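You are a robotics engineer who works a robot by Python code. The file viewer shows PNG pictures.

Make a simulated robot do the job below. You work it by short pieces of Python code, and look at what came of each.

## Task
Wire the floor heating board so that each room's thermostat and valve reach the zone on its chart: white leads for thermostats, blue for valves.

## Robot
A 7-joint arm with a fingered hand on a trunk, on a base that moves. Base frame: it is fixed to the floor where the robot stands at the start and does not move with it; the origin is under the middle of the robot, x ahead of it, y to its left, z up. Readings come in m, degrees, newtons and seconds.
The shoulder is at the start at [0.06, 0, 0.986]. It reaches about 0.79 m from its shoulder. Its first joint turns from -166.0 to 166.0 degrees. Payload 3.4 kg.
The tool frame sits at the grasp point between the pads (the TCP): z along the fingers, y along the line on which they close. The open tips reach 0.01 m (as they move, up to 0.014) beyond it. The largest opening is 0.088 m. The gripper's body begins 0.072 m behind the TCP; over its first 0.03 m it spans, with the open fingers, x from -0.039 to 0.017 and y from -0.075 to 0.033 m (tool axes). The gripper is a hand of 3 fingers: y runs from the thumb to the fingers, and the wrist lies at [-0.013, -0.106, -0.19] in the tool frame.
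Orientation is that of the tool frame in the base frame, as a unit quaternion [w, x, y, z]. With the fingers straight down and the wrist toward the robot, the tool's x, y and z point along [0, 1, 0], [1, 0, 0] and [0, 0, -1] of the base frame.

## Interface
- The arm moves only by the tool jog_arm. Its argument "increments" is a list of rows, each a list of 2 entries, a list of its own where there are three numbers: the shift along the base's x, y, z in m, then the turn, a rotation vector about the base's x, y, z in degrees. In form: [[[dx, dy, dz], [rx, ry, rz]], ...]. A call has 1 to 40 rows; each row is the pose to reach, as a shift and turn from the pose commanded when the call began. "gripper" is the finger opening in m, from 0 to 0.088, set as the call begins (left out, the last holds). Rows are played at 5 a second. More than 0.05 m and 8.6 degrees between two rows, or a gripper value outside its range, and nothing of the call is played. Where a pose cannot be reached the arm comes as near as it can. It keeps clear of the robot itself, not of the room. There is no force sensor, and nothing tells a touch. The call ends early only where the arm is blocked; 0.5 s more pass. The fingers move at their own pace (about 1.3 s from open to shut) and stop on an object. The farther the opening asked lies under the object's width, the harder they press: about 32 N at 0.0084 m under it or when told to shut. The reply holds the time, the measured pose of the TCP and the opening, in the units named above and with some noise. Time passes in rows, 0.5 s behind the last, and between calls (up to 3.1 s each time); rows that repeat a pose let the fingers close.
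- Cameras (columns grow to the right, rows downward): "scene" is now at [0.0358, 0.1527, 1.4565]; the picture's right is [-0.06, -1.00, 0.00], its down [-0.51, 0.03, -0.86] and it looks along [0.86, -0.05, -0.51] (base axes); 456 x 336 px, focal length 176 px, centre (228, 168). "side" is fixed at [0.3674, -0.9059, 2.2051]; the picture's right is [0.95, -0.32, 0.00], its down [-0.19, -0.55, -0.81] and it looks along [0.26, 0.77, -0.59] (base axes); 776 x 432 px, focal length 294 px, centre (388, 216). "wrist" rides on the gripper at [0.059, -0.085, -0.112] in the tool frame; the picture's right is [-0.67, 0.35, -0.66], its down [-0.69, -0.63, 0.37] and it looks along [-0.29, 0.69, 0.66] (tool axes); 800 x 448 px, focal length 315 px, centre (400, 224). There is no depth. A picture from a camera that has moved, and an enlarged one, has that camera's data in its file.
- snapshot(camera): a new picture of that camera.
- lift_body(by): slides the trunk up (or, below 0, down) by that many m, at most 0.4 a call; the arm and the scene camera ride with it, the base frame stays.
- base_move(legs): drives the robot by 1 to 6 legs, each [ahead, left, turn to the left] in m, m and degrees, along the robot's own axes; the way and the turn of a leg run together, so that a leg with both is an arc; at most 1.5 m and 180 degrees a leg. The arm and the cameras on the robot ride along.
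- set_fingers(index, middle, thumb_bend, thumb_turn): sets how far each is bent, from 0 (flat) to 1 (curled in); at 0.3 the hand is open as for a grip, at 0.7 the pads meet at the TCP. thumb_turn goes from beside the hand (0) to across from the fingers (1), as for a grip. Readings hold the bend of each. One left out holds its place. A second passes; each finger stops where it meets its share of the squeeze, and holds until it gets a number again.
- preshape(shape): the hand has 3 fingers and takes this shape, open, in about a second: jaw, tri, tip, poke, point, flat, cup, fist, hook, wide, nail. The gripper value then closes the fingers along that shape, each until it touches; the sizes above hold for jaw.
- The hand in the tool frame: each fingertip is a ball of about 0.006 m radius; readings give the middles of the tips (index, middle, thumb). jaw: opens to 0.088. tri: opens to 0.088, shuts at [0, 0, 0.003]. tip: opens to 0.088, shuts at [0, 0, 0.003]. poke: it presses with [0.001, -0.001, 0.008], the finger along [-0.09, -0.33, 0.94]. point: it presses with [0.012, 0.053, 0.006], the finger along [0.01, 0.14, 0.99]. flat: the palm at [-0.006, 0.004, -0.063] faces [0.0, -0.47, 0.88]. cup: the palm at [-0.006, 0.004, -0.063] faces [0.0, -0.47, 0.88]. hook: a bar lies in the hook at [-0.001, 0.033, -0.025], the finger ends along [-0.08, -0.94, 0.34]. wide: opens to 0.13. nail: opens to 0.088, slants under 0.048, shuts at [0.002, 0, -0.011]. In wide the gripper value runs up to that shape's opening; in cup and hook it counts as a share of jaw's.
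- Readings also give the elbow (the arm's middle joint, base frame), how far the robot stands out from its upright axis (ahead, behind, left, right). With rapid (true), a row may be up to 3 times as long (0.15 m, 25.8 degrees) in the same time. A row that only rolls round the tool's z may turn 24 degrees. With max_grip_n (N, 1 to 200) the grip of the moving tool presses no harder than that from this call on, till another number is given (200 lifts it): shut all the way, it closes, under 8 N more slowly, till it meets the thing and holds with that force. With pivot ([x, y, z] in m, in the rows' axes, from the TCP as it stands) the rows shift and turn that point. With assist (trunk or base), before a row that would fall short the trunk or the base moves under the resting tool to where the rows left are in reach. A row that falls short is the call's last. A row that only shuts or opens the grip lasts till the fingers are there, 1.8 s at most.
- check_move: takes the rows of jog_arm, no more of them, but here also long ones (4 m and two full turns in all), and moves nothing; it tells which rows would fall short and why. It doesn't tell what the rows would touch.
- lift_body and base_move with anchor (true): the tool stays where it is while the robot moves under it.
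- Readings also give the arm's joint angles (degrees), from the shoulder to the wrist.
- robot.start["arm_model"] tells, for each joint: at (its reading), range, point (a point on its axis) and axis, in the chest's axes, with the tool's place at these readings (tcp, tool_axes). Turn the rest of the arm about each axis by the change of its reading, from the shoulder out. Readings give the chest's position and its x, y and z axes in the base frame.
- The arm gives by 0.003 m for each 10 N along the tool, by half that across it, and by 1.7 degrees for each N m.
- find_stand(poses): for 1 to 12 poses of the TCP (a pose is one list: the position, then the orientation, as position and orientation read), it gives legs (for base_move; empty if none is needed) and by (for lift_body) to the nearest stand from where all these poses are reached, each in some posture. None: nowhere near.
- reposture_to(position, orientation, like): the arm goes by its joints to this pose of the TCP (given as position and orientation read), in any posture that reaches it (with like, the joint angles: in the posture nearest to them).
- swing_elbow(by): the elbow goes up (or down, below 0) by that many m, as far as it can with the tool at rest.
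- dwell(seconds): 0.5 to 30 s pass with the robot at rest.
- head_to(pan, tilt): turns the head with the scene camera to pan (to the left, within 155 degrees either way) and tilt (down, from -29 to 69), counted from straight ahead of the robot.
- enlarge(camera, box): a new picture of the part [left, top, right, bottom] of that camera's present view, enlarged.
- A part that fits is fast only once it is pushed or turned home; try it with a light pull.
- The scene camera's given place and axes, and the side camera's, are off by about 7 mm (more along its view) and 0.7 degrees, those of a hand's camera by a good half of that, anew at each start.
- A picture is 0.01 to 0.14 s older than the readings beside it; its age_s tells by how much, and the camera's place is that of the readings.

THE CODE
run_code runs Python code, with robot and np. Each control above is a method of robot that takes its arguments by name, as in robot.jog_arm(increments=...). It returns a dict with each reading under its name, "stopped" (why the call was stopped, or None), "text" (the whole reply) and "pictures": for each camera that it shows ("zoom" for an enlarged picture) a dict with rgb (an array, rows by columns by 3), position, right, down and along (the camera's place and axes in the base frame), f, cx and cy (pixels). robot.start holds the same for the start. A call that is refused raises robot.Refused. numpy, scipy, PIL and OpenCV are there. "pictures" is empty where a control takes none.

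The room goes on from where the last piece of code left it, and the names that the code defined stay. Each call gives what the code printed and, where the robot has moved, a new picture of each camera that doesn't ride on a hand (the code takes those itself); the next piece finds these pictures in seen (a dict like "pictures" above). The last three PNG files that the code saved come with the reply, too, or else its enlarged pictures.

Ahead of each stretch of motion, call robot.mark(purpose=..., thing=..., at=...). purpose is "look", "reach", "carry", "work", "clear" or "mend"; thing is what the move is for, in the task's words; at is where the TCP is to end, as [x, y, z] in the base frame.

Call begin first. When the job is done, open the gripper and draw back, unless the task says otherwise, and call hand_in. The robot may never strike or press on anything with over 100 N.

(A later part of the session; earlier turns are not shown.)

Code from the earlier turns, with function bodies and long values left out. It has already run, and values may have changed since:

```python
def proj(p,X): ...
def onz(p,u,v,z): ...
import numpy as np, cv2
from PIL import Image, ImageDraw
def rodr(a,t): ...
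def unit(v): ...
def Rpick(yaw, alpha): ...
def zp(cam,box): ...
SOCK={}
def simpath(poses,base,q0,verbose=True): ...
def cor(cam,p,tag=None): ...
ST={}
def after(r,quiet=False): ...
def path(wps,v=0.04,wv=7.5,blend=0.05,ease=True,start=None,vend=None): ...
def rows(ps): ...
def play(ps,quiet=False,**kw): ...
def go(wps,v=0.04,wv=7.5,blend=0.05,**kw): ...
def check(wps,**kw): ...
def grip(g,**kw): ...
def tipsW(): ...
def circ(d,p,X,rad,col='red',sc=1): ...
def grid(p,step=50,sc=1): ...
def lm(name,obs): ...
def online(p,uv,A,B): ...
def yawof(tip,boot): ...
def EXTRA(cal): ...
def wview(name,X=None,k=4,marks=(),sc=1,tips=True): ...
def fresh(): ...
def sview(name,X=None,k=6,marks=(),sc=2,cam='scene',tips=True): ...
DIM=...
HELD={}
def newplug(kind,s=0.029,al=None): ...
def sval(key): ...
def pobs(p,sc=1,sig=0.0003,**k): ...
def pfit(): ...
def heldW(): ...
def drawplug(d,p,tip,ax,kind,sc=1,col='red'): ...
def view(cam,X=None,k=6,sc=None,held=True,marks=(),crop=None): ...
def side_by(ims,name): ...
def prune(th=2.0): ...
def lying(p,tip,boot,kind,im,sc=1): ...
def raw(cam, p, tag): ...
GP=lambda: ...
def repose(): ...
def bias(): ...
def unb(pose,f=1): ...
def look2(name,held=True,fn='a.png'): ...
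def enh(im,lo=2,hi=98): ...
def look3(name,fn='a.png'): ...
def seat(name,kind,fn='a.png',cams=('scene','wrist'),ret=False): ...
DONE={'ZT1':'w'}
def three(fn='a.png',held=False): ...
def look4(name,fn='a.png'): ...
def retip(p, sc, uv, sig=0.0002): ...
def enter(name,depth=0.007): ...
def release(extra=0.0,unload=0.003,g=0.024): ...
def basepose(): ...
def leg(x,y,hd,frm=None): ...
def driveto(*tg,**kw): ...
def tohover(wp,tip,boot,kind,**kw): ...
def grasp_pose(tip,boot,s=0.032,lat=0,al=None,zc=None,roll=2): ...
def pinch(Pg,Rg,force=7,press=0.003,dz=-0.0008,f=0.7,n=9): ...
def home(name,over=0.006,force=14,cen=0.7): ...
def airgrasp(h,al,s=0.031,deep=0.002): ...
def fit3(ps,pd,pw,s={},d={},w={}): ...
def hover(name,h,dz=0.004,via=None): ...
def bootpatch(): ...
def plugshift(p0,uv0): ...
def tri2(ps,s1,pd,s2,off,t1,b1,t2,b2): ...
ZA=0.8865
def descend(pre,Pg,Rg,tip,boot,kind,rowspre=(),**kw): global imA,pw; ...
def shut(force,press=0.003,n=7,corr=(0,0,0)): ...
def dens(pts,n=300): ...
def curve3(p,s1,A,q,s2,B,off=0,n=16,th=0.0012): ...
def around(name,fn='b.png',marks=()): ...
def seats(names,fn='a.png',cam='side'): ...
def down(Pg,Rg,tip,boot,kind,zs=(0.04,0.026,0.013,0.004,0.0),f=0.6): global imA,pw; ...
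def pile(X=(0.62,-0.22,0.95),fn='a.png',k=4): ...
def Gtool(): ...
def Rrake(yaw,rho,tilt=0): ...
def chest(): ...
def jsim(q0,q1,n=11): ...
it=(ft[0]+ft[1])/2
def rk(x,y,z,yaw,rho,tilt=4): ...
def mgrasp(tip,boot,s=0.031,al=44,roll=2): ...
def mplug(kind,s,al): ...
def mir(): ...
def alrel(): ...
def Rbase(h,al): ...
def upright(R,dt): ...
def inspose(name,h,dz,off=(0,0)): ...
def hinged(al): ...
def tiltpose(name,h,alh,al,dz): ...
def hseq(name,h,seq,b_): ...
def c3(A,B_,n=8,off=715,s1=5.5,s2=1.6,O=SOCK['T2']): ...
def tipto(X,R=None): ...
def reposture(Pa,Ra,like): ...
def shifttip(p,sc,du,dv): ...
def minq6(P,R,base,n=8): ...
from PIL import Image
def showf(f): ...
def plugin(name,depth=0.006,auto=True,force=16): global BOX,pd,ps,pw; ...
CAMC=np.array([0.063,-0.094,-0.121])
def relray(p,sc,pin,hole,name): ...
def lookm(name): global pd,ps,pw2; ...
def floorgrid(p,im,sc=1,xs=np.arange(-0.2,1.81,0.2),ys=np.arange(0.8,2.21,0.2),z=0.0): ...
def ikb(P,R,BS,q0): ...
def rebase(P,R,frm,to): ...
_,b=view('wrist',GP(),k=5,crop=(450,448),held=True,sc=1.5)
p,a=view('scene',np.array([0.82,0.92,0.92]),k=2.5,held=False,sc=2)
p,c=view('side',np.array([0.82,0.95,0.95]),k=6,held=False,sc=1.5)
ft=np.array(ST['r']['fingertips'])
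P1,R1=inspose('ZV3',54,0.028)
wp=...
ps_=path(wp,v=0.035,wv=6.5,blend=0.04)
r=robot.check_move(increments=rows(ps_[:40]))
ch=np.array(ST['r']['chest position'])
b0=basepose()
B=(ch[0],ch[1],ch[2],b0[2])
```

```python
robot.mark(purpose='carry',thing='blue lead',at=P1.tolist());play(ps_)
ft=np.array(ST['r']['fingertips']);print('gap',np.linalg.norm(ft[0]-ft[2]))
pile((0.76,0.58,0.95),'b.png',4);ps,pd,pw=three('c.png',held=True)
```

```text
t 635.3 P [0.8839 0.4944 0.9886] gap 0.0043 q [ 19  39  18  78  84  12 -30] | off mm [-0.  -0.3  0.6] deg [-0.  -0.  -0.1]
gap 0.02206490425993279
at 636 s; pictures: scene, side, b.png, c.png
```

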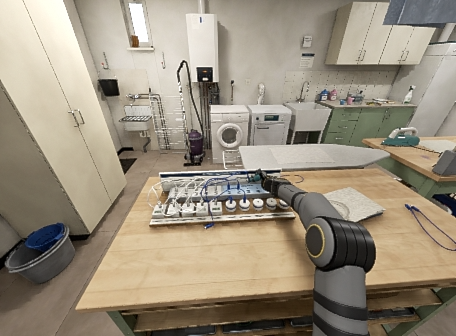

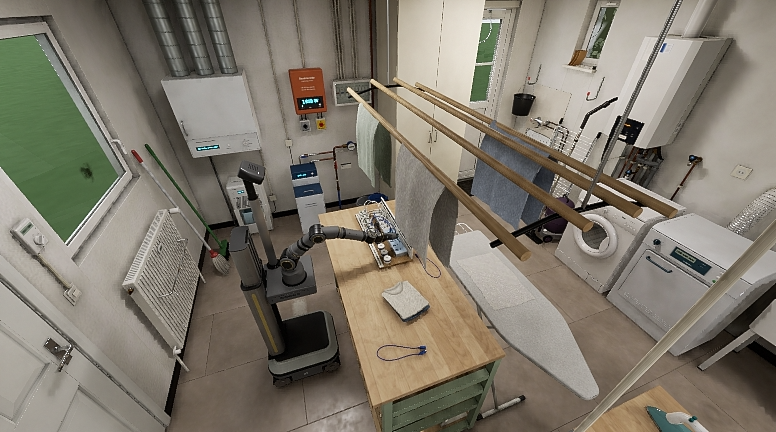

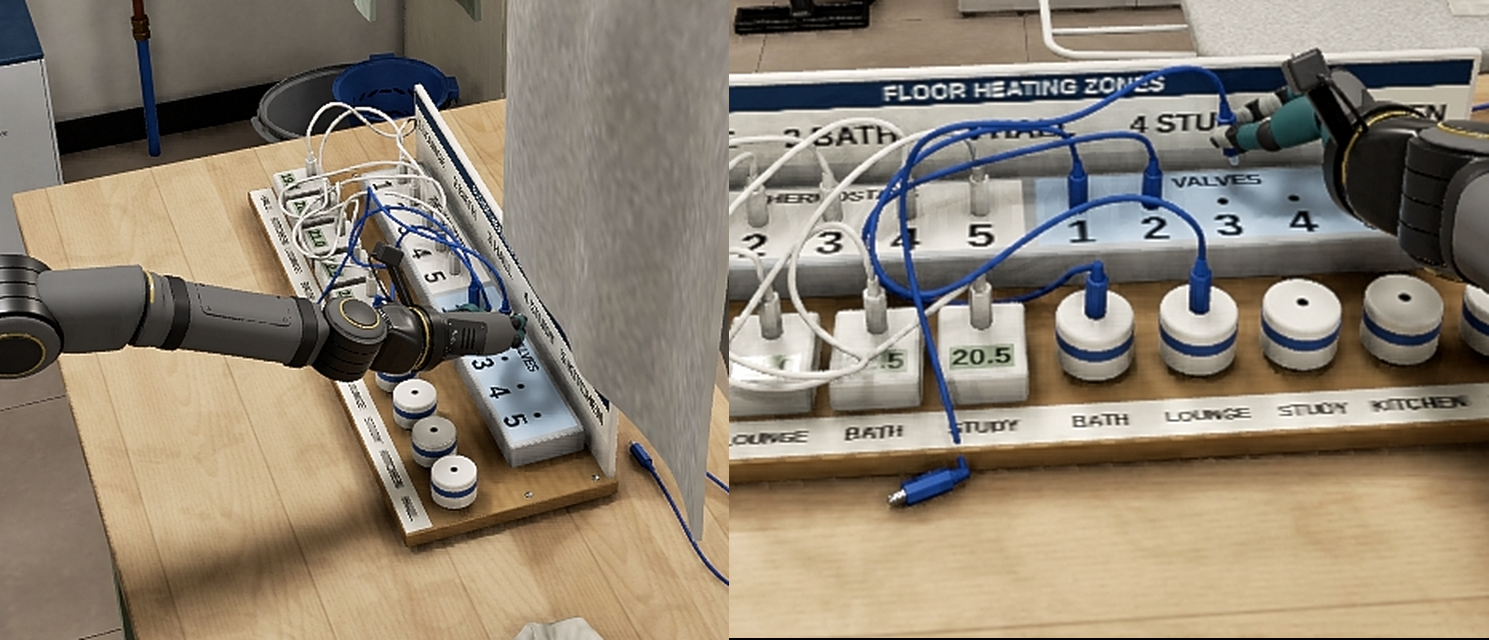

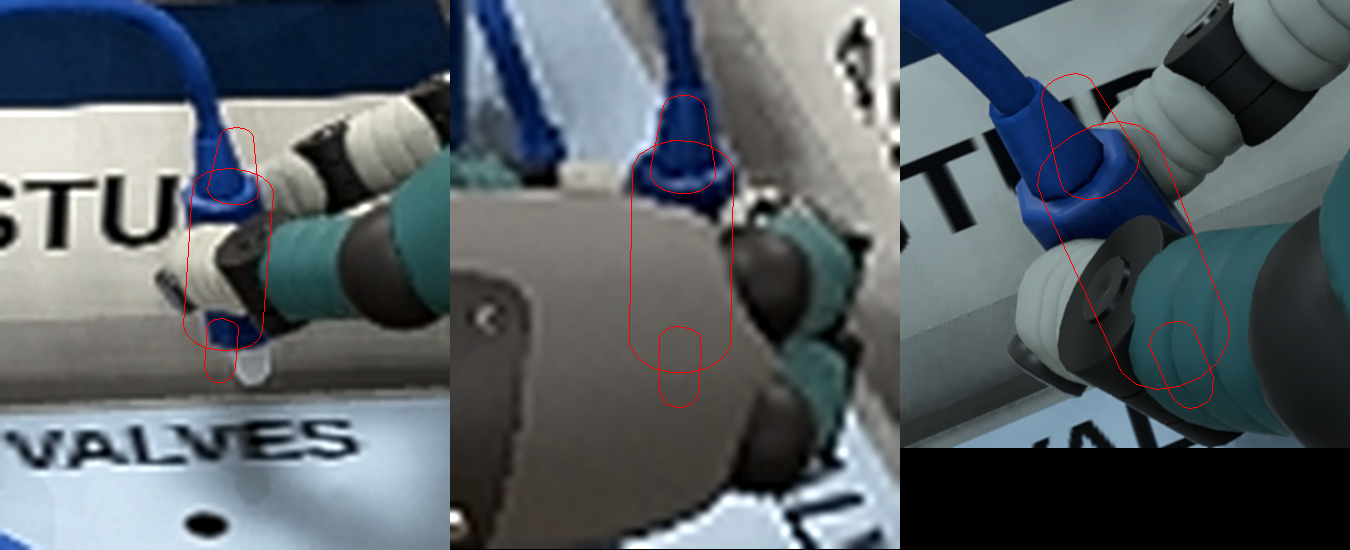

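```python
ps,pd,pw=three('c.png')
fit3(ps,pd,pw,dict(tip=(255,381),boot=(210,140)),dict(boot=(228,102)),dict(boot=(115,98),rear=(163,182)))
print(alrel())
ps,pd,pw=three('c.png',held=True)
```

```text
tip(tool) mm [-26.5   1.3  12.5] sd [0.3 0.6 0.5] side 5.1 pitch 11.6 deg s 28.2 res [-0.4  0.4 -1.  -0.8  0.  -2.8  1.7  2.3  3.  -0.8  0.8 -0.3  0.1  1.1  1. ]
(array([0.8838, 0.4921, 0.9594]), array([-0.0454, -0.2108, -0.9765]))
17.580253822192127
at 636 s; pictures: c.png
```

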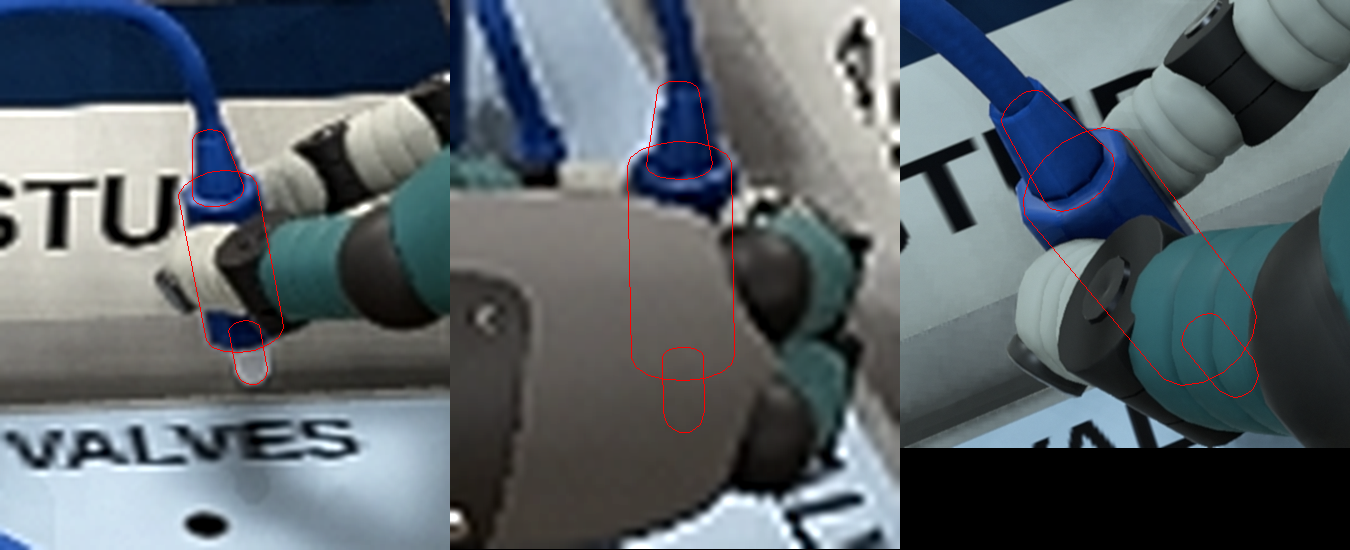

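```python
al0=alrel();dp,dR=bias();b_=np.array([dp[0]*.8,dp[1]*.8,0.001])
wp=hseq('ZV3',54,[(25,al0,0.005)],b_)
check(wp+hseq('ZV3',54,[(25,al0,-0.004),(36,36,-0.005),(36,36,-0.016)],b_))
go(wp,v=0.015,blend=0.012)
ps,pd,pw=look4('ZV3')
```

```text
every row is in reach
fingertips at the last pose, as now bent (base frame): [[0.894, 0.491, 0.942], [0.859, 0.459, 0.966], [0.876, 0.503, 0.944]]
t 636.7 P [0.8864 0.4948 0.9638] gap 0.0050 q [ 22  43  22  77  89  14 -33] | off mm [ 0.3 -2.4  0.1] deg [ 0.1 -0.   0. ]
tip-hole mm [ 0.3 -2.1  4.1] axis [-0.0743 -0.1032 -0.9919]
at 637 s; pictures: scene, side, a.png
```

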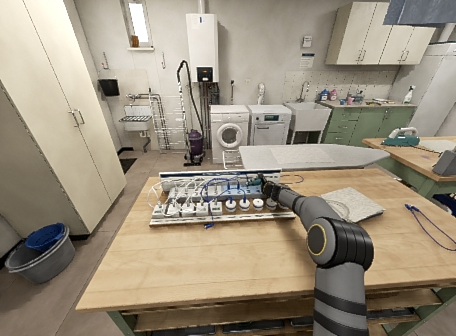

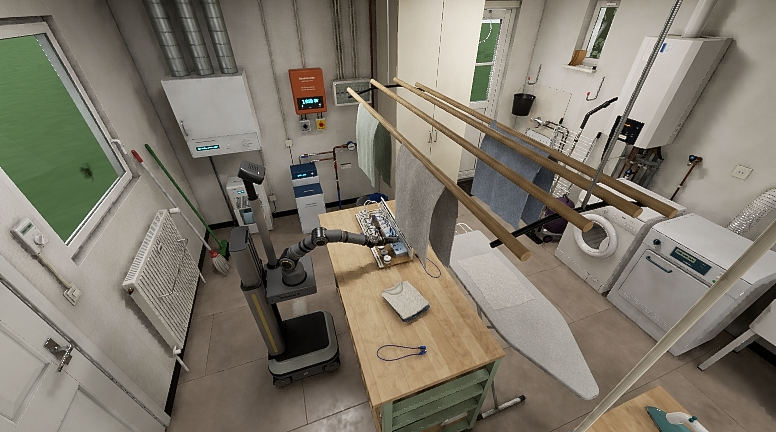

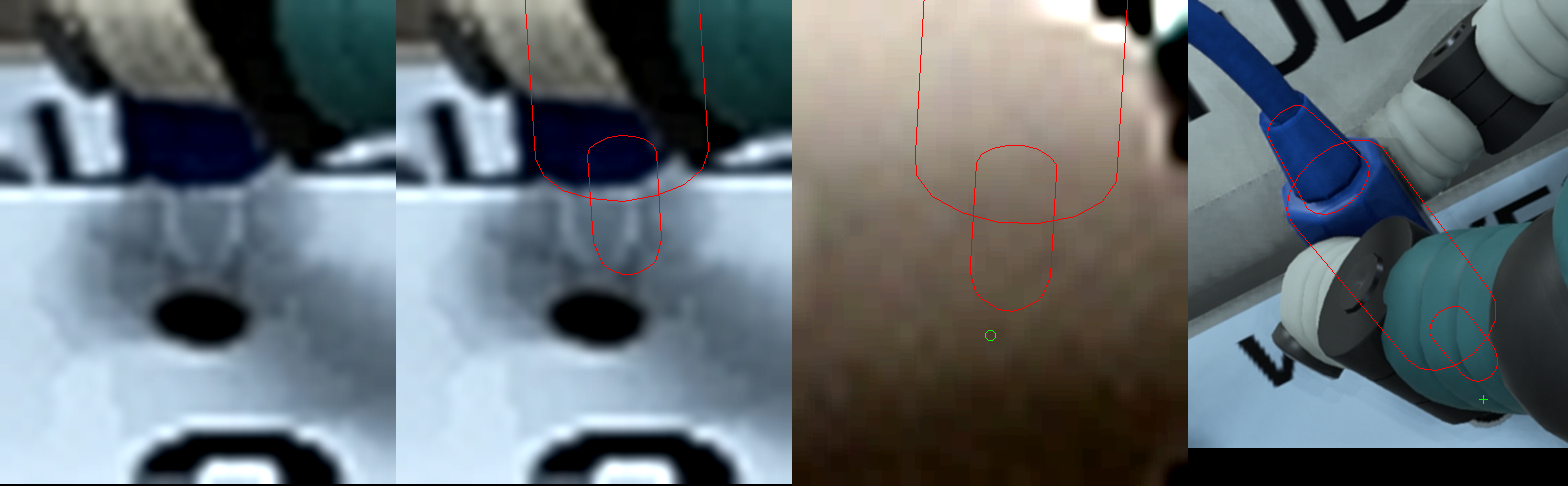

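```python
G_=Gtool();shifttip(ps,11,-26,-6);HELD['d']=unit(HELD['d']*0.6+0.4*unit(HELD['tip']-G_));print(alrel(),heldW())
t,d=heldW();D=DIM['b'];Xr=t-d*(D['pin']+D['body']+0.002);u,v=proj(cor('wrist',ST['w']),Xr);BOX=[u-80,v-45,u+80,v+45]
p0=zp('wrist',BOX);uv0=proj(cor('wrist',p0),Xr)
enter('ZV3',0.0035);print(plugshift(p0,uv0))
ps,pd,pw=look4('ZV3')
```

```text
retip [0.5 1.9 0.2]
19.0358307397897 (array([0.886 , 0.4975, 0.9347]), array([-0.0672, -0.0774, -0.9947]))
shift [-0.9  0.3 -4.3]
t 638.4 P [0.8852 0.4971 0.9559] gap 0.0050 q [ 23  44  23  78  94  13 -39] | off mm [-0.  -0.3  1.1] deg [ 0.1 -0.2  0.2]
[[0.0012, 0.0091, 0.0041], [-0.008, -0.0022, -0.0468], [-0.0005, -0.0114, 0.0029]] [-0.2  2.1 -3.5]
(array([-0.2775,  0.4625]), 0.8774086236953735)
tip-hole mm [-0.2  2.1 -3.5] axis [-0.0646 -0.0776 -0.9949]
at 638 s; pictures: scene, side, a.png
```

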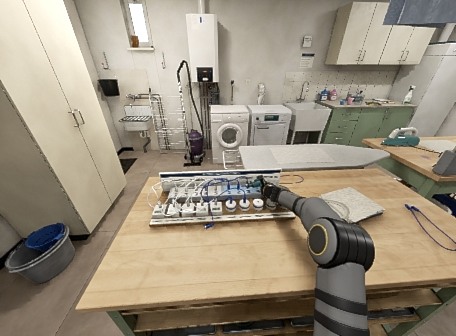

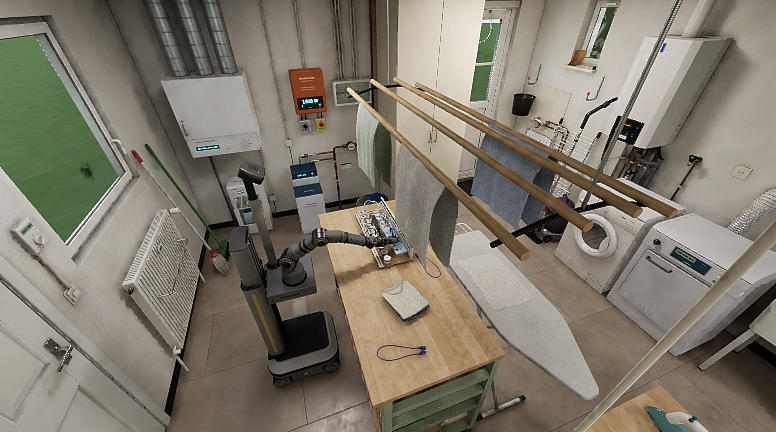

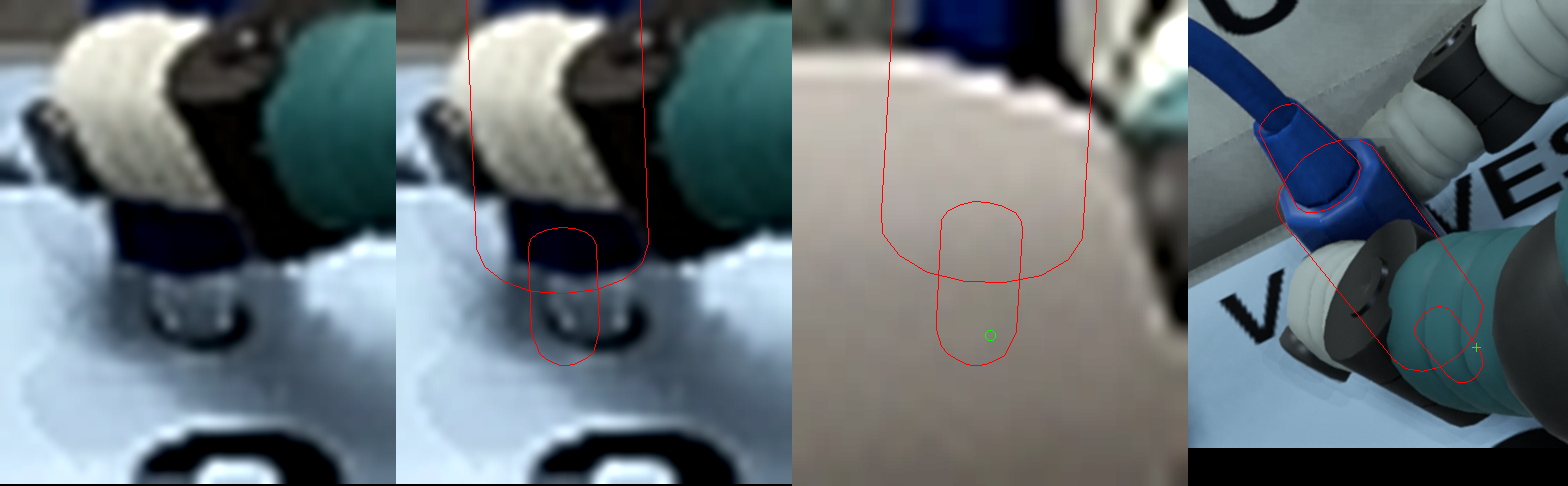

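```python
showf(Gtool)
G_=Gtool();Gw=ST['P']+ST['R']@G_;print(np.round((Gw-SOCK['ZV3'])*1e3,1))
c0,R0=ST['cP'].copy(),ST['cR'].copy();Gc=c0+R0@G_
dG=SOCK['ZV3']-Gw;dG[2]=-0.0015;dG[1]+=0.0004
yax=R0[:,1].copy();yax[2]=0;yax=unit(yax)
def pitched(a): return rodr(yax,np.radians(a))@R0
sg=1 if pitched(10)[2,2]<R0[2,2] else -1
ps_=[(Gc+dG*f-pitched(sg*11*g)@G_,pitched(sg*11*g)) for f,g in ((0.35,0.1),(0.7,0.4),(0.9,0.75),(1,1))]
play(ps_)
Gw=ST['P']+ST['R']@G_;print(np.round((Gw-SOCK['ZV3'])*1e3,1),ST['r']['fingertips'])
HELD['d']=ST['R'].T@unit(SOCK['ZV3']-[0,0,0.002]-Gw);HELD['tip']=G_+HELD['d']*0.0275;print(alrel())
ps,pd,pw=three('c.png',held=True);ps,pd,pw=look4('ZV3')
```

```text
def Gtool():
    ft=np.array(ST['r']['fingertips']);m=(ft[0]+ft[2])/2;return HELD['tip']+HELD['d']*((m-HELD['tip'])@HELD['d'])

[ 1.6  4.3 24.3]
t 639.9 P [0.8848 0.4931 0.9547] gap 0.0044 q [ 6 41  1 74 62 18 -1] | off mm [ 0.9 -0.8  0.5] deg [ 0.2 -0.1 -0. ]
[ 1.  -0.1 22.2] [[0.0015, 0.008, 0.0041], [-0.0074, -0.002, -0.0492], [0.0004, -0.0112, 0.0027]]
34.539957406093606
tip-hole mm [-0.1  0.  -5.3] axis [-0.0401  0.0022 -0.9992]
at 640 s; pictures: scene, side, c.png, a.png
```

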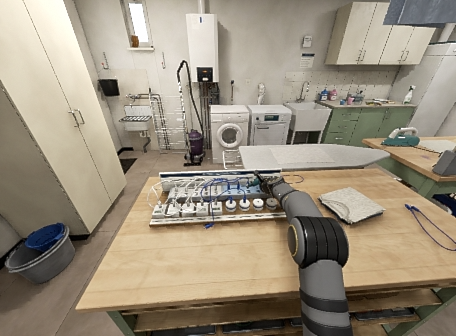

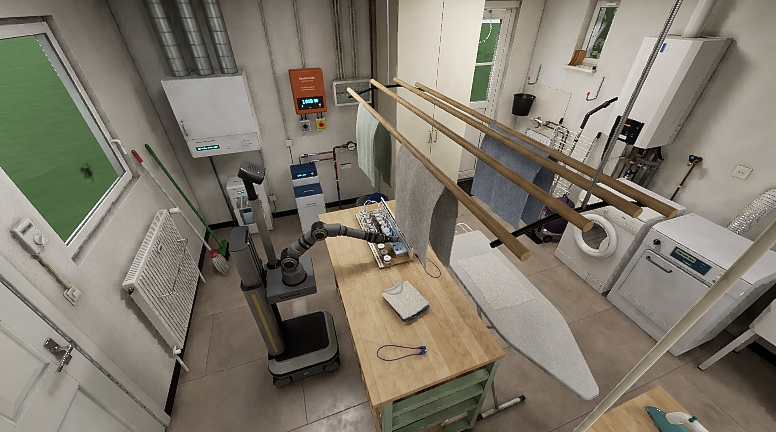

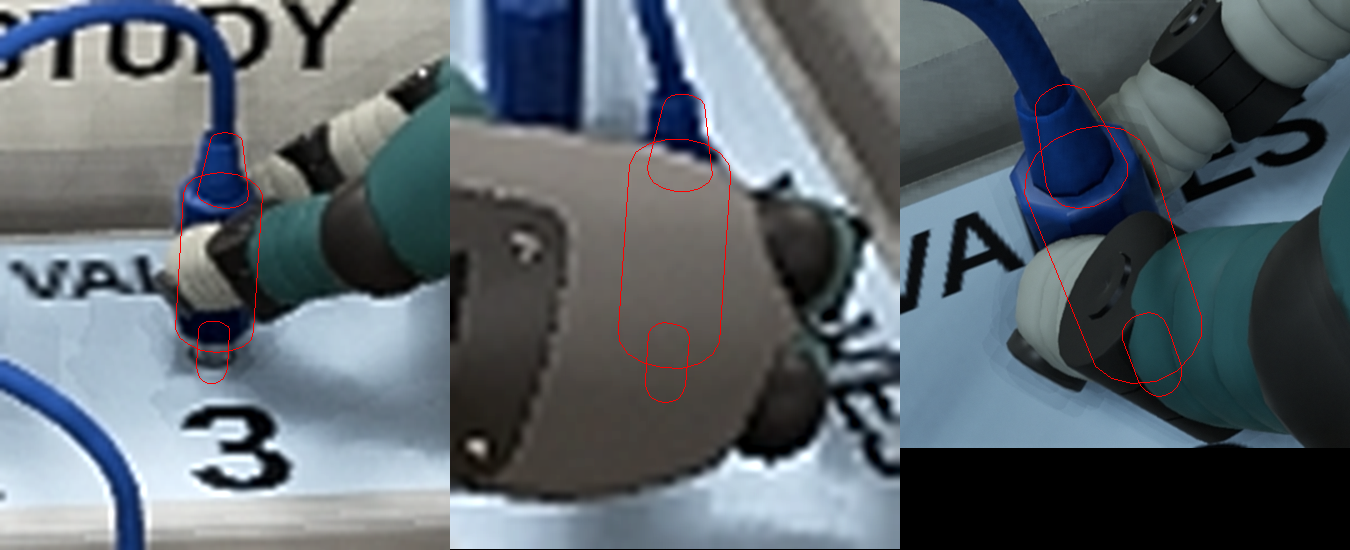

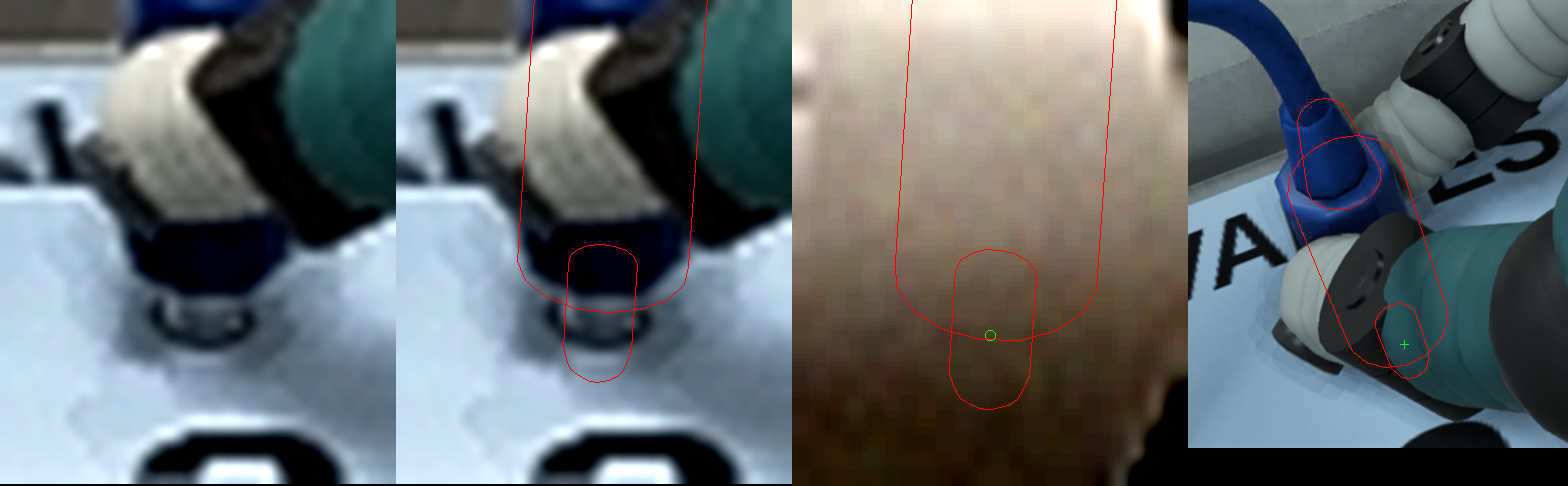

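```python
c0,R0=ST['cP'].copy(),ST['cR'].copy()
robot.mark(purpose='work',thing='blue lead',at=(ST['P']-[0,0,0.006]).tolist())
play([(c0-[0.0005*min(1,(i+1)/2),0,0.0024*(i+1)],R0) for i in range(5)],max_grip_n=15)
ft=np.array(ST['r']['fingertips']);print(ft.tolist(),np.linalg.norm(ft[0]-ft[2]))
seat('ZV3','b','c.png',cams=('scene','side','wrist'))
```

```text
t 641.5 P [0.883  0.4917 0.9469] gap 0.0045 q [ 8 41  3 74 64 16 -4] | off mm [-0.3 -2.1  4.7] deg [ 0.4 -0.3 -0.1]
[[0.0012, 0.0076, 0.0043], [-0.0074, -0.002, -0.0492], [0.0027, -0.0097, 0.0022]] 0.017491426471274434
at 641 s; pictures: scene, side, c.png
```

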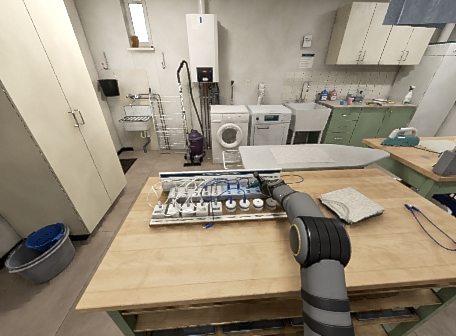

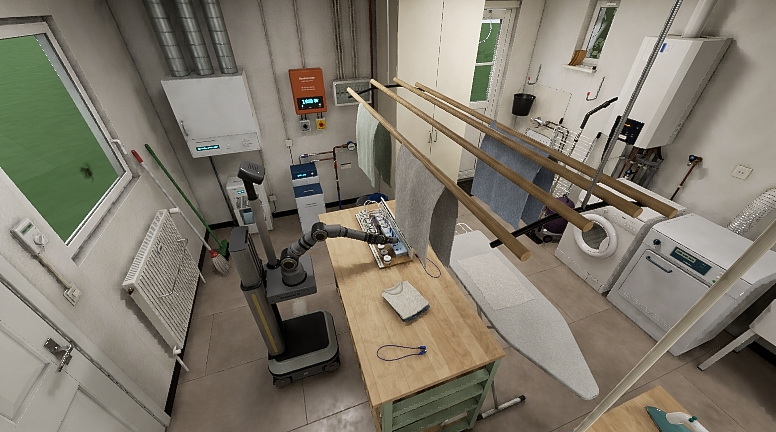

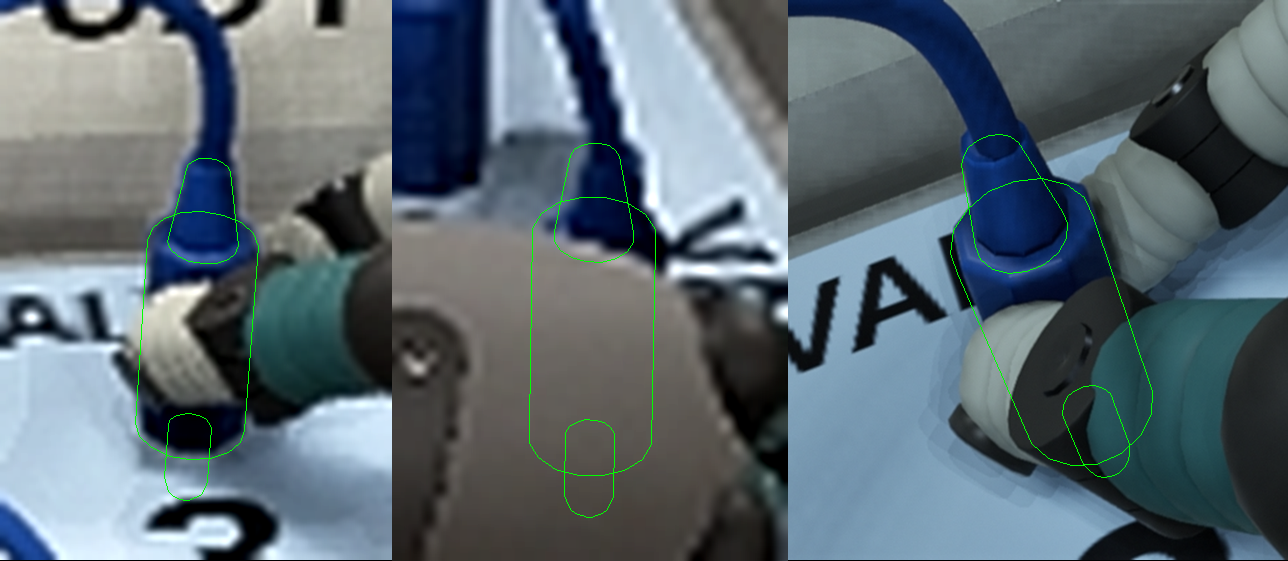

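```python
ims=[]
for n_ in ('ZV2','ZV3'):
    L=[view('scene',SOCK[n_]+[0,0,0.018],crop=(34,60),sc=13,held=False) for i in range(3)]
    a=enh(Image.fromarray(np.mean([np.array(l[1],float) for l in L],0).astype(np.uint8)),1,97)
    d=ImageDraw.Draw(a)
    for z in (0,0.026,0.036):
        u,v=proj(L[0][0],SOCK[n_]+[-0.006 if z<0.03 else -0.002,0,z]);d.line([u*13-120,v*13,u*13+120,v*13],fill='lime')
    ims.append(a)
side_by(ims,'a.png')
psb,pdb=pile((0.98,0.24,0.89),'b.png',6)
```

```text
at 641 s; pictures: a.png, b.png
```

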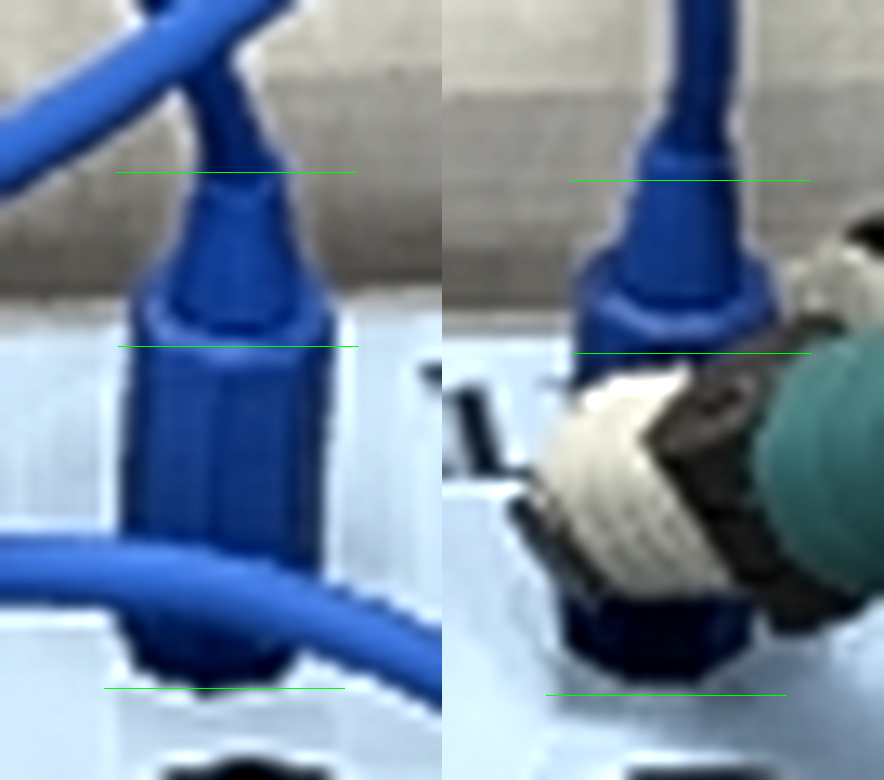

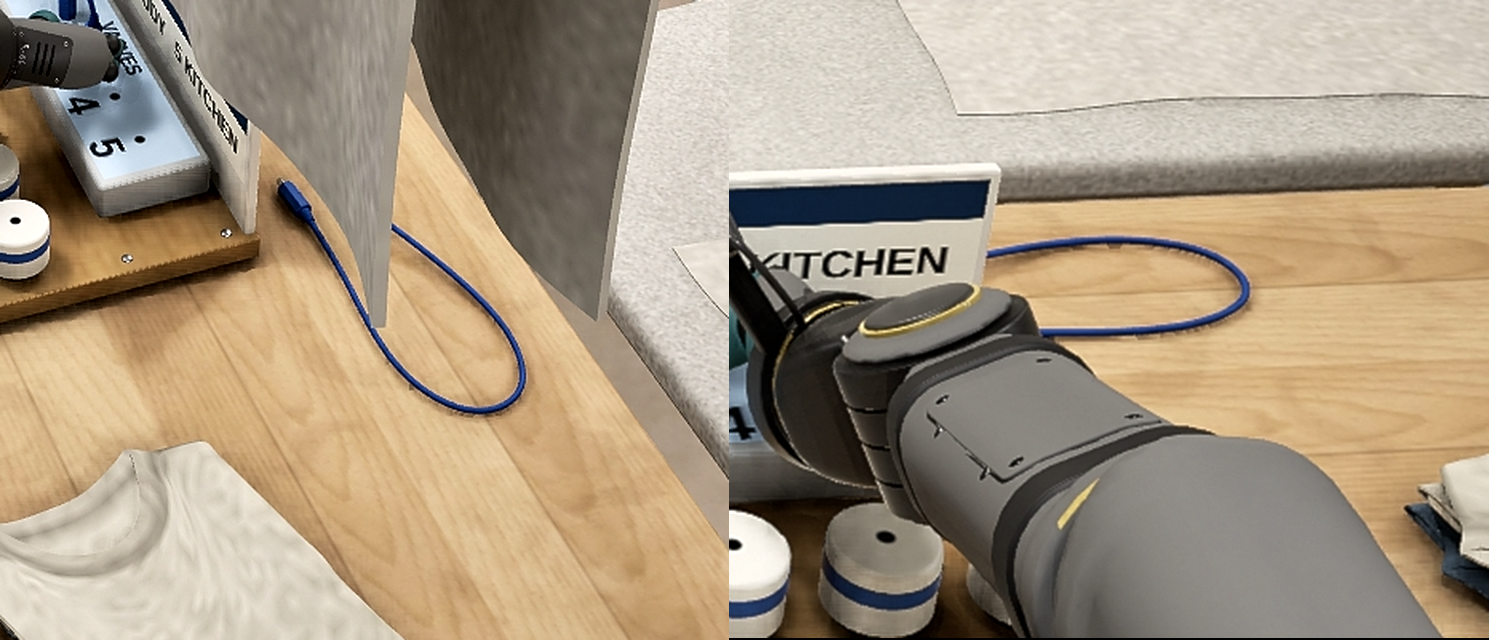

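```python
def hcmp(names,fn='a.png'):
    ims=[]
    for n_ in names:
        L=[view('scene',SOCK[n_]+[0,0,0.018],crop=(34,64),sc=12,held=False) for i in range(3)]
        a=enh(Image.fromarray(np.mean([np.array(l[1],float) for l in L],0).astype(np.uint8)),1,97)
        d=ImageDraw.Draw(a);d.text((4,4),n_,fill='red')
        for z in (0,0.026,0.036):
            u,v=proj(L[0][0],SOCK[n_]+[-0.006 if z<0.03 else -0.002,0,z]);d.line([u*12-120,v*12,u*12+120,v*12],fill='lime')
        u,v=proj(L[0][0],SOCK[n_]);u2,v2=proj(L[0][0],SOCK[n_]+[0,0,0.045]);d.line([u*12,v*12,u2*12,v2*12],fill='red')
        ims.append(a)
    side_by(ims,fn)
c0,R0=ST['cP'].copy(),ST['cR'].copy()
play([(c0+d_,R0) for d_ in ([-0.001,0.0006,0.0015],[-0.0014,0.001,0.0],[-0.0014,0.001,-0.0018],[-0.0014,0.001,-0.003])],max_grip_n=17)
ft=np.array(ST['r']['fingertips']);print(ft.tolist(),np.linalg.norm(ft[0]-ft[2]))
hcmp(['ZV2','ZV3']);seat('ZV3','b','c.png',cams=('scene','side','wrist'))
```

```text
t 642.5 P [0.8824 0.4921 0.9454] gap 0.0042 q [ 9 41  4 75 65 16 -6] | off mm [ 0.4 -2.7  6.1] deg [ 0.5 -0.4 -0.2]
[[0.0023, 0.0077, 0.0042], [-0.0074, -0.002, -0.0492], [0.001, -0.0099, 0.0024]] 0.017739503938949366
at 642 s; pictures: scene, side, a.png, c.png
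```

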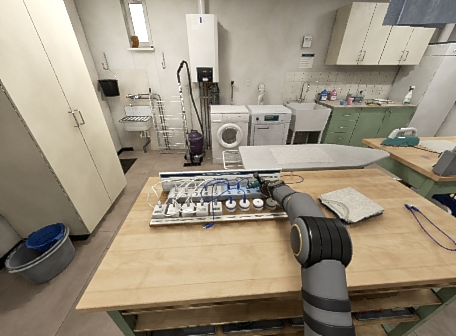

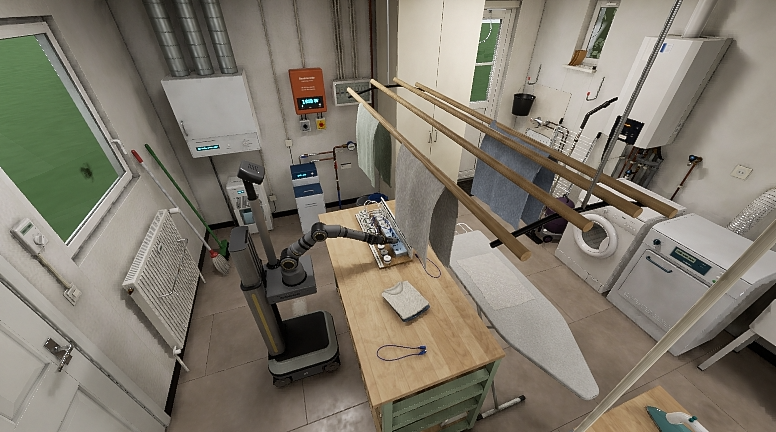

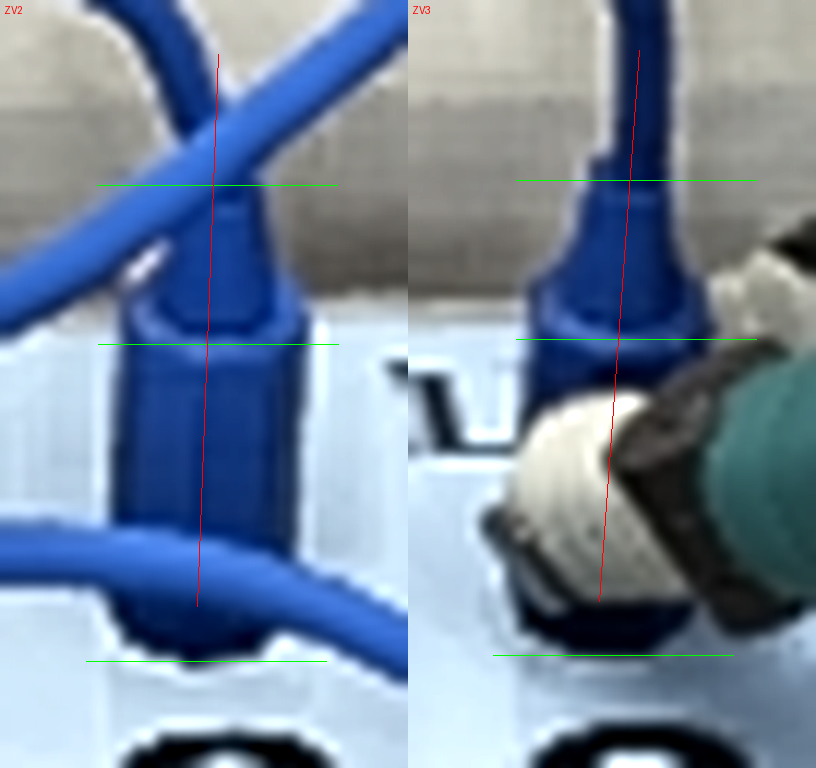

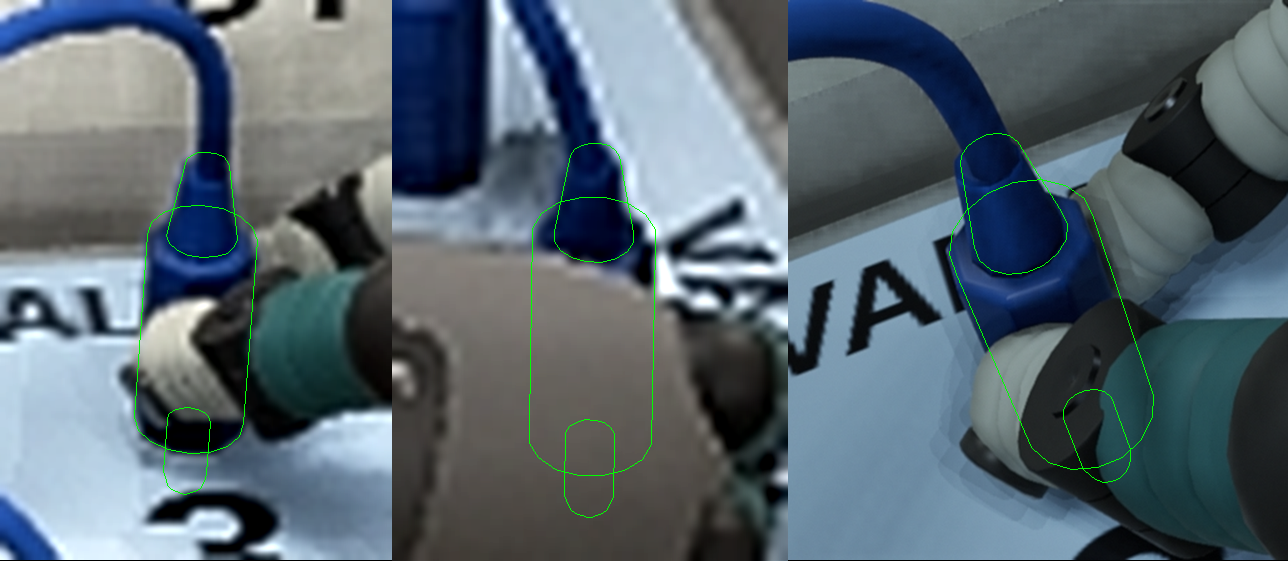

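```python
DONE['ZV3']='b'
for nm,uv,z in [('tip',(279,180),ZA),('boot',(312,220),ZA),('c1',(345,280),.883),('c2',(380,340),.883),('c3',(420,390),.883),('apex',(475,412),.883),('c4',(522,375),.883),('c5',(490,310),.883),('c6',(400,230),.883),('board corner',(260,258),.881),('board2',(0,322),.881),('block corner',(100,195),.93),('block2',(208,165),.93),('shirt',(205,443),.92),('shirt2',(130,452),.92),('shirt3',(0,522),.92),('shirt4',(385,635),.92)]:
    print(nm,np.round(onz(pdb,uv[0]/1.6,uv[1]/1.6,z),3))
print(it,ST['r']['trunk travel left (down, up)'])
for rho in (20,28,35):
    P,R=rk(1.03,0.2,0.888,0,rho);print(rho,'wrist',np.round(P+R@[-0.013,-0.106,-0.19],3),'cam',np.round(P+R@CAMC,3),'thumbside',np.round(P+R@[0.017,-0.075,-0.072],3))
```

```text
tip [0.98  0.382 0.886]
boot [0.986 0.339 0.886]
c1 [0.986 0.284 0.883]
c2 [0.985 0.228 0.883]
c3 [0.991 0.181 0.883]
apex [1.015 0.153 0.883]
c4 [1.057 0.172 0.883]
c5 [1.063 0.229 0.883]
c6 [1.039 0.315 0.883]
board corner [0.942 0.322 0.881]
board2 [0.761 0.322 0.881]
block corner [0.843 0.364 0.93 ]
block2 [0.921 0.368 0.93 ]
shirt [0.834 0.153 0.92 ]
shirt2 [0.789 0.161 0.92 ]
shirt3 [0.699 0.135 0.92 ]
shirt4 [ 0.877 -0.009  0.92 ]
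[-0.0026  0.033   0.0037] [-0.46, 0.13]
20 wrist [0.833 0.189 1.022] cam [0.871 0.267 0.966] thumbside [0.903 0.222 0.923]
28 wrist [0.816 0.189 0.993] cam [0.861 0.267 0.943] thumbside [0.9   0.222 0.905]
35 wrist [0.805 0.189 0.966] cam [0.856 0.267 0.922] thumbside [0.899 0.222 0.889]
at 642 s; pictures: none, as the robot has not moved
```

```python
HELD.clear();pre,back=release(unload=0.006)
b0=basepose();STAND=(0.215,0.28,-1.0)
Ph,Rh=rebase(*rk(0.93,0.21,1.02,0,22),STAND,b0)
wp=[back,(back[0]+[-0.01,-0.03,0.04],back[1]),(Ph,Rh)]
ps_=pre+path(wp,start=pre[-1],blend=0.025)
r=robot.check_move(increments=rows(ps_[:40]));print(len(ps_),r['text'][:100],Ph)
if 'every row' in r['text']:
    robot.mark(purpose='clear',thing='blue lead',at=Ph.tolist())
    play(ps_,gripper=0.023)
    robot.mark(purpose='reach',thing='blue lead',at=rk(1.02,0.205,0.888,0,24)[0].tolist())
    driveto(STAND)
    r=robot.set_fingers(index=.45,middle=.45,thumb_bend=.1,thumb_turn=0);after(r);print(r['fingertips'])
    hcmp(['ZV1','ZV2','ZV3']);pile((0.85,0.4,0.93),'b.png',3.2)
```

```text
14 every row is in reach
fingertips at the last pose, as now bent (base frame): [[0.853, 0.42, 1.011],  [0.8442 0.4191 1.0112]
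t 645.9 P [0.8432 0.4176 1.0132] gap 0.0243 q [  7  28  -4  78  34  19 -33] | off mm [-1.  -1.5  2. ] deg [0.2 0.2 0.1]
t 647.8 P [0.8961 0.2174 1.0129] gap 0.0243 q [  7  28  -4  78  34  19 -32]
base [ 0.2142  0.2825 -0.8685]
t 649.1 P [0.896  0.2177 1.0129] gap 0.0808 q [  7  28  -4  78  34  19 -32] | off mm [-0.8 -0.8  1.4] deg [-0.  0. -0.]
[[0.0053, 0.0339, 0.0042], [-0.0093, 0.0077, -0.0164], [0.0259, -0.0592, -0.0047]]
at 649 s; pictures: scene, side, a.png, b.png
```

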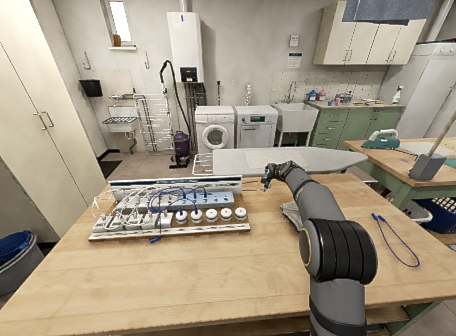

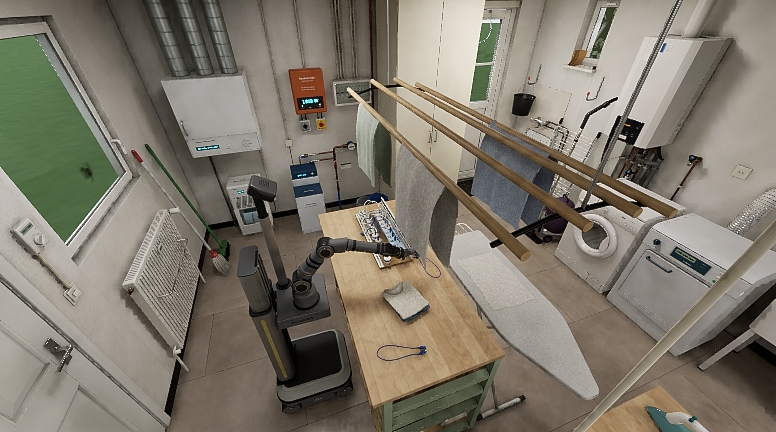

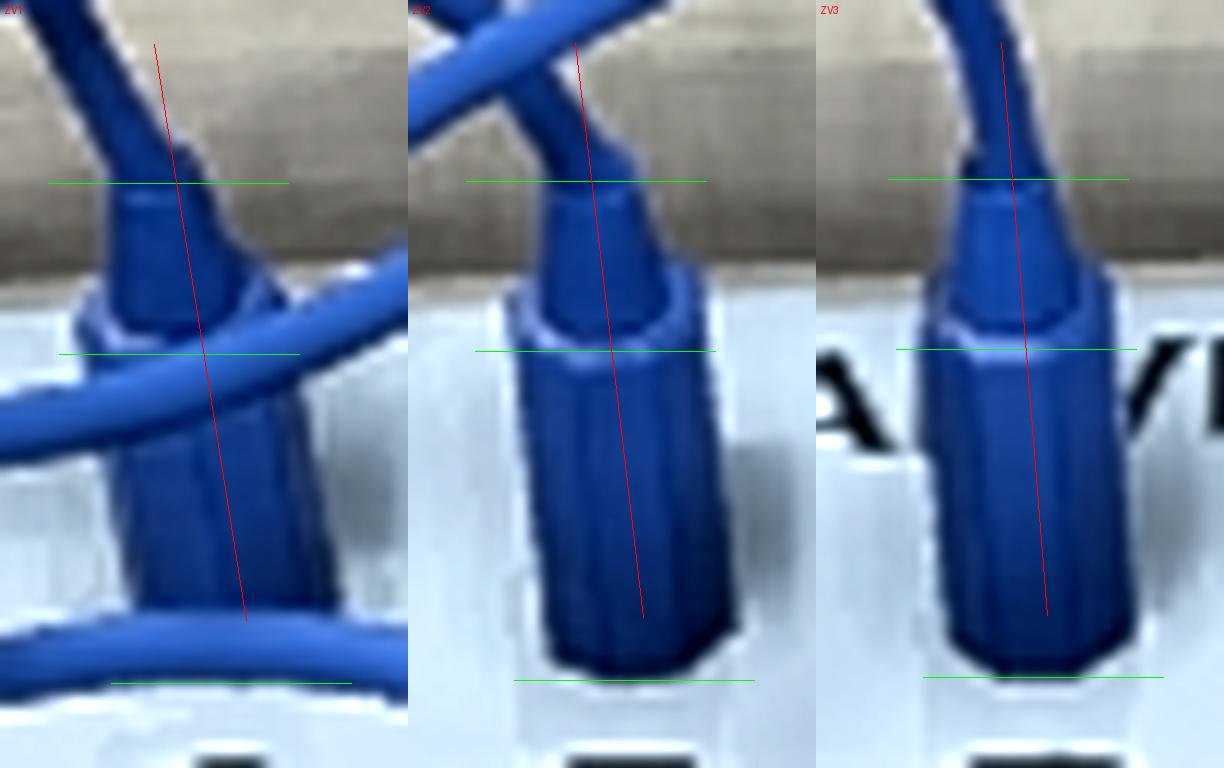

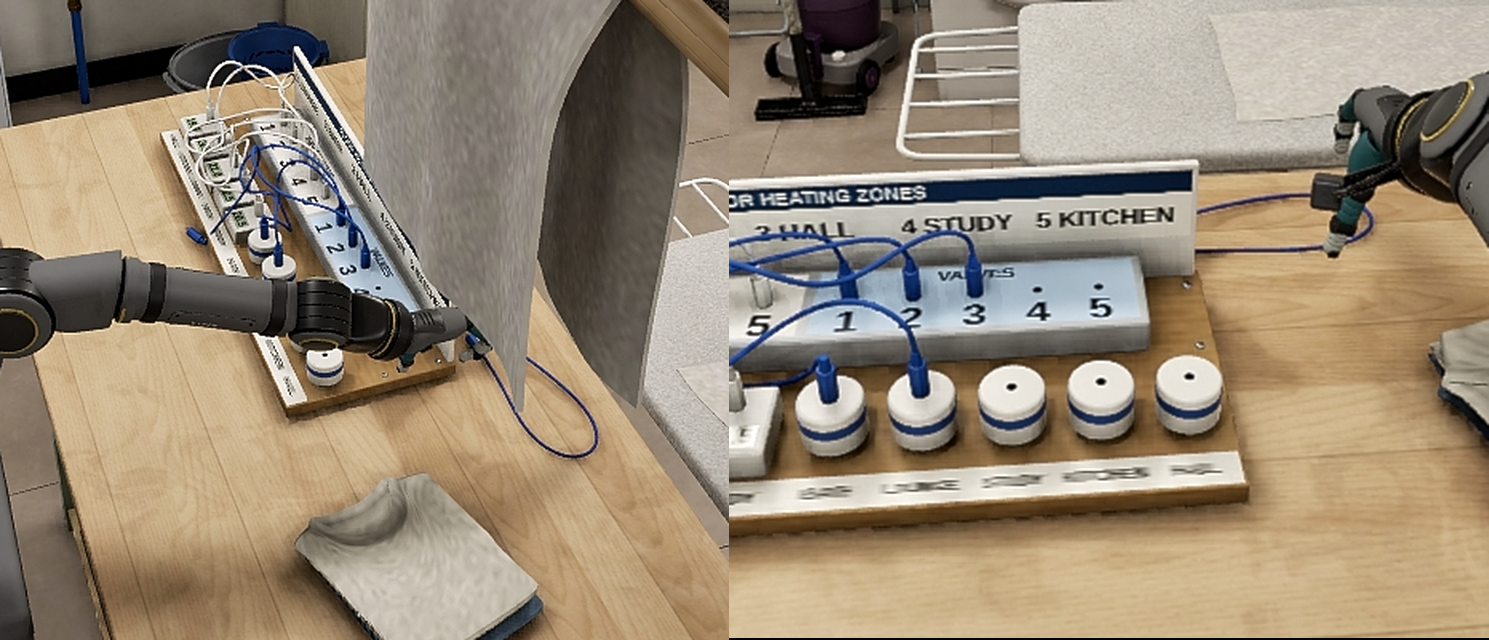

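```python
r=robot.snapshot(camera='scene');print(r['fingertips'],r['bend'])
ft=np.array(r['fingertips'])
for rho in (0,10,22,28):
    R=Rrake(0,rho,4);print(rho,np.round((ft-it)@R.T,3).tolist())
```

```text
Traceback (most recent call last):
  File "code309", line 1, in <module>
    r=robot.snapshot(camera='scene');print(r['fingertips'],r['bend'])
                                           ~^^^^^^^^^^^^^^
KeyError: 'fingertips'
at 649 s; pictures: none, as the robot has not moved
```

```python
wp=[rk(1.015,0.205,0.94,0,22)];check(wp+[rk(1.02,0.205,0.888,0,22)])
go(wp)
ft=np.array(ST['r']['fingertips']);print(ft.tolist(),ST['r']['bend']);print(np.round(tipsW(),4))
pile((0.98,0.22,0.91),'b.png',6)
```

```text
every row is in reach
fingertips at the last pose, as now bent (base frame): [[1.021, 0.211, 0.889], [0.989, 0.198, 0.898], [0.932, 0.237, 0.864]]
t 650.8 P [0.9829 0.2085 0.9328] gap 0.0959 q [  6  57  -6  46  33  22 -27] | off mm [-0.3 -0.7  1.6] deg [0.2 0.2 0.2]
[[0.0053, 0.0339, 0.0042], [-0.0089, 0.0295, 0.0001], [0.0651, -0.0535, -0.0254]] [0.45, 0.51, 0.22, 0.43]
[[1.0161 0.2122 0.9418]
 [1.0101 0.1981 0.9431]
 [0.926  0.2752 0.9407]]
at 651 s; pictures: scene, side, b.png
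```

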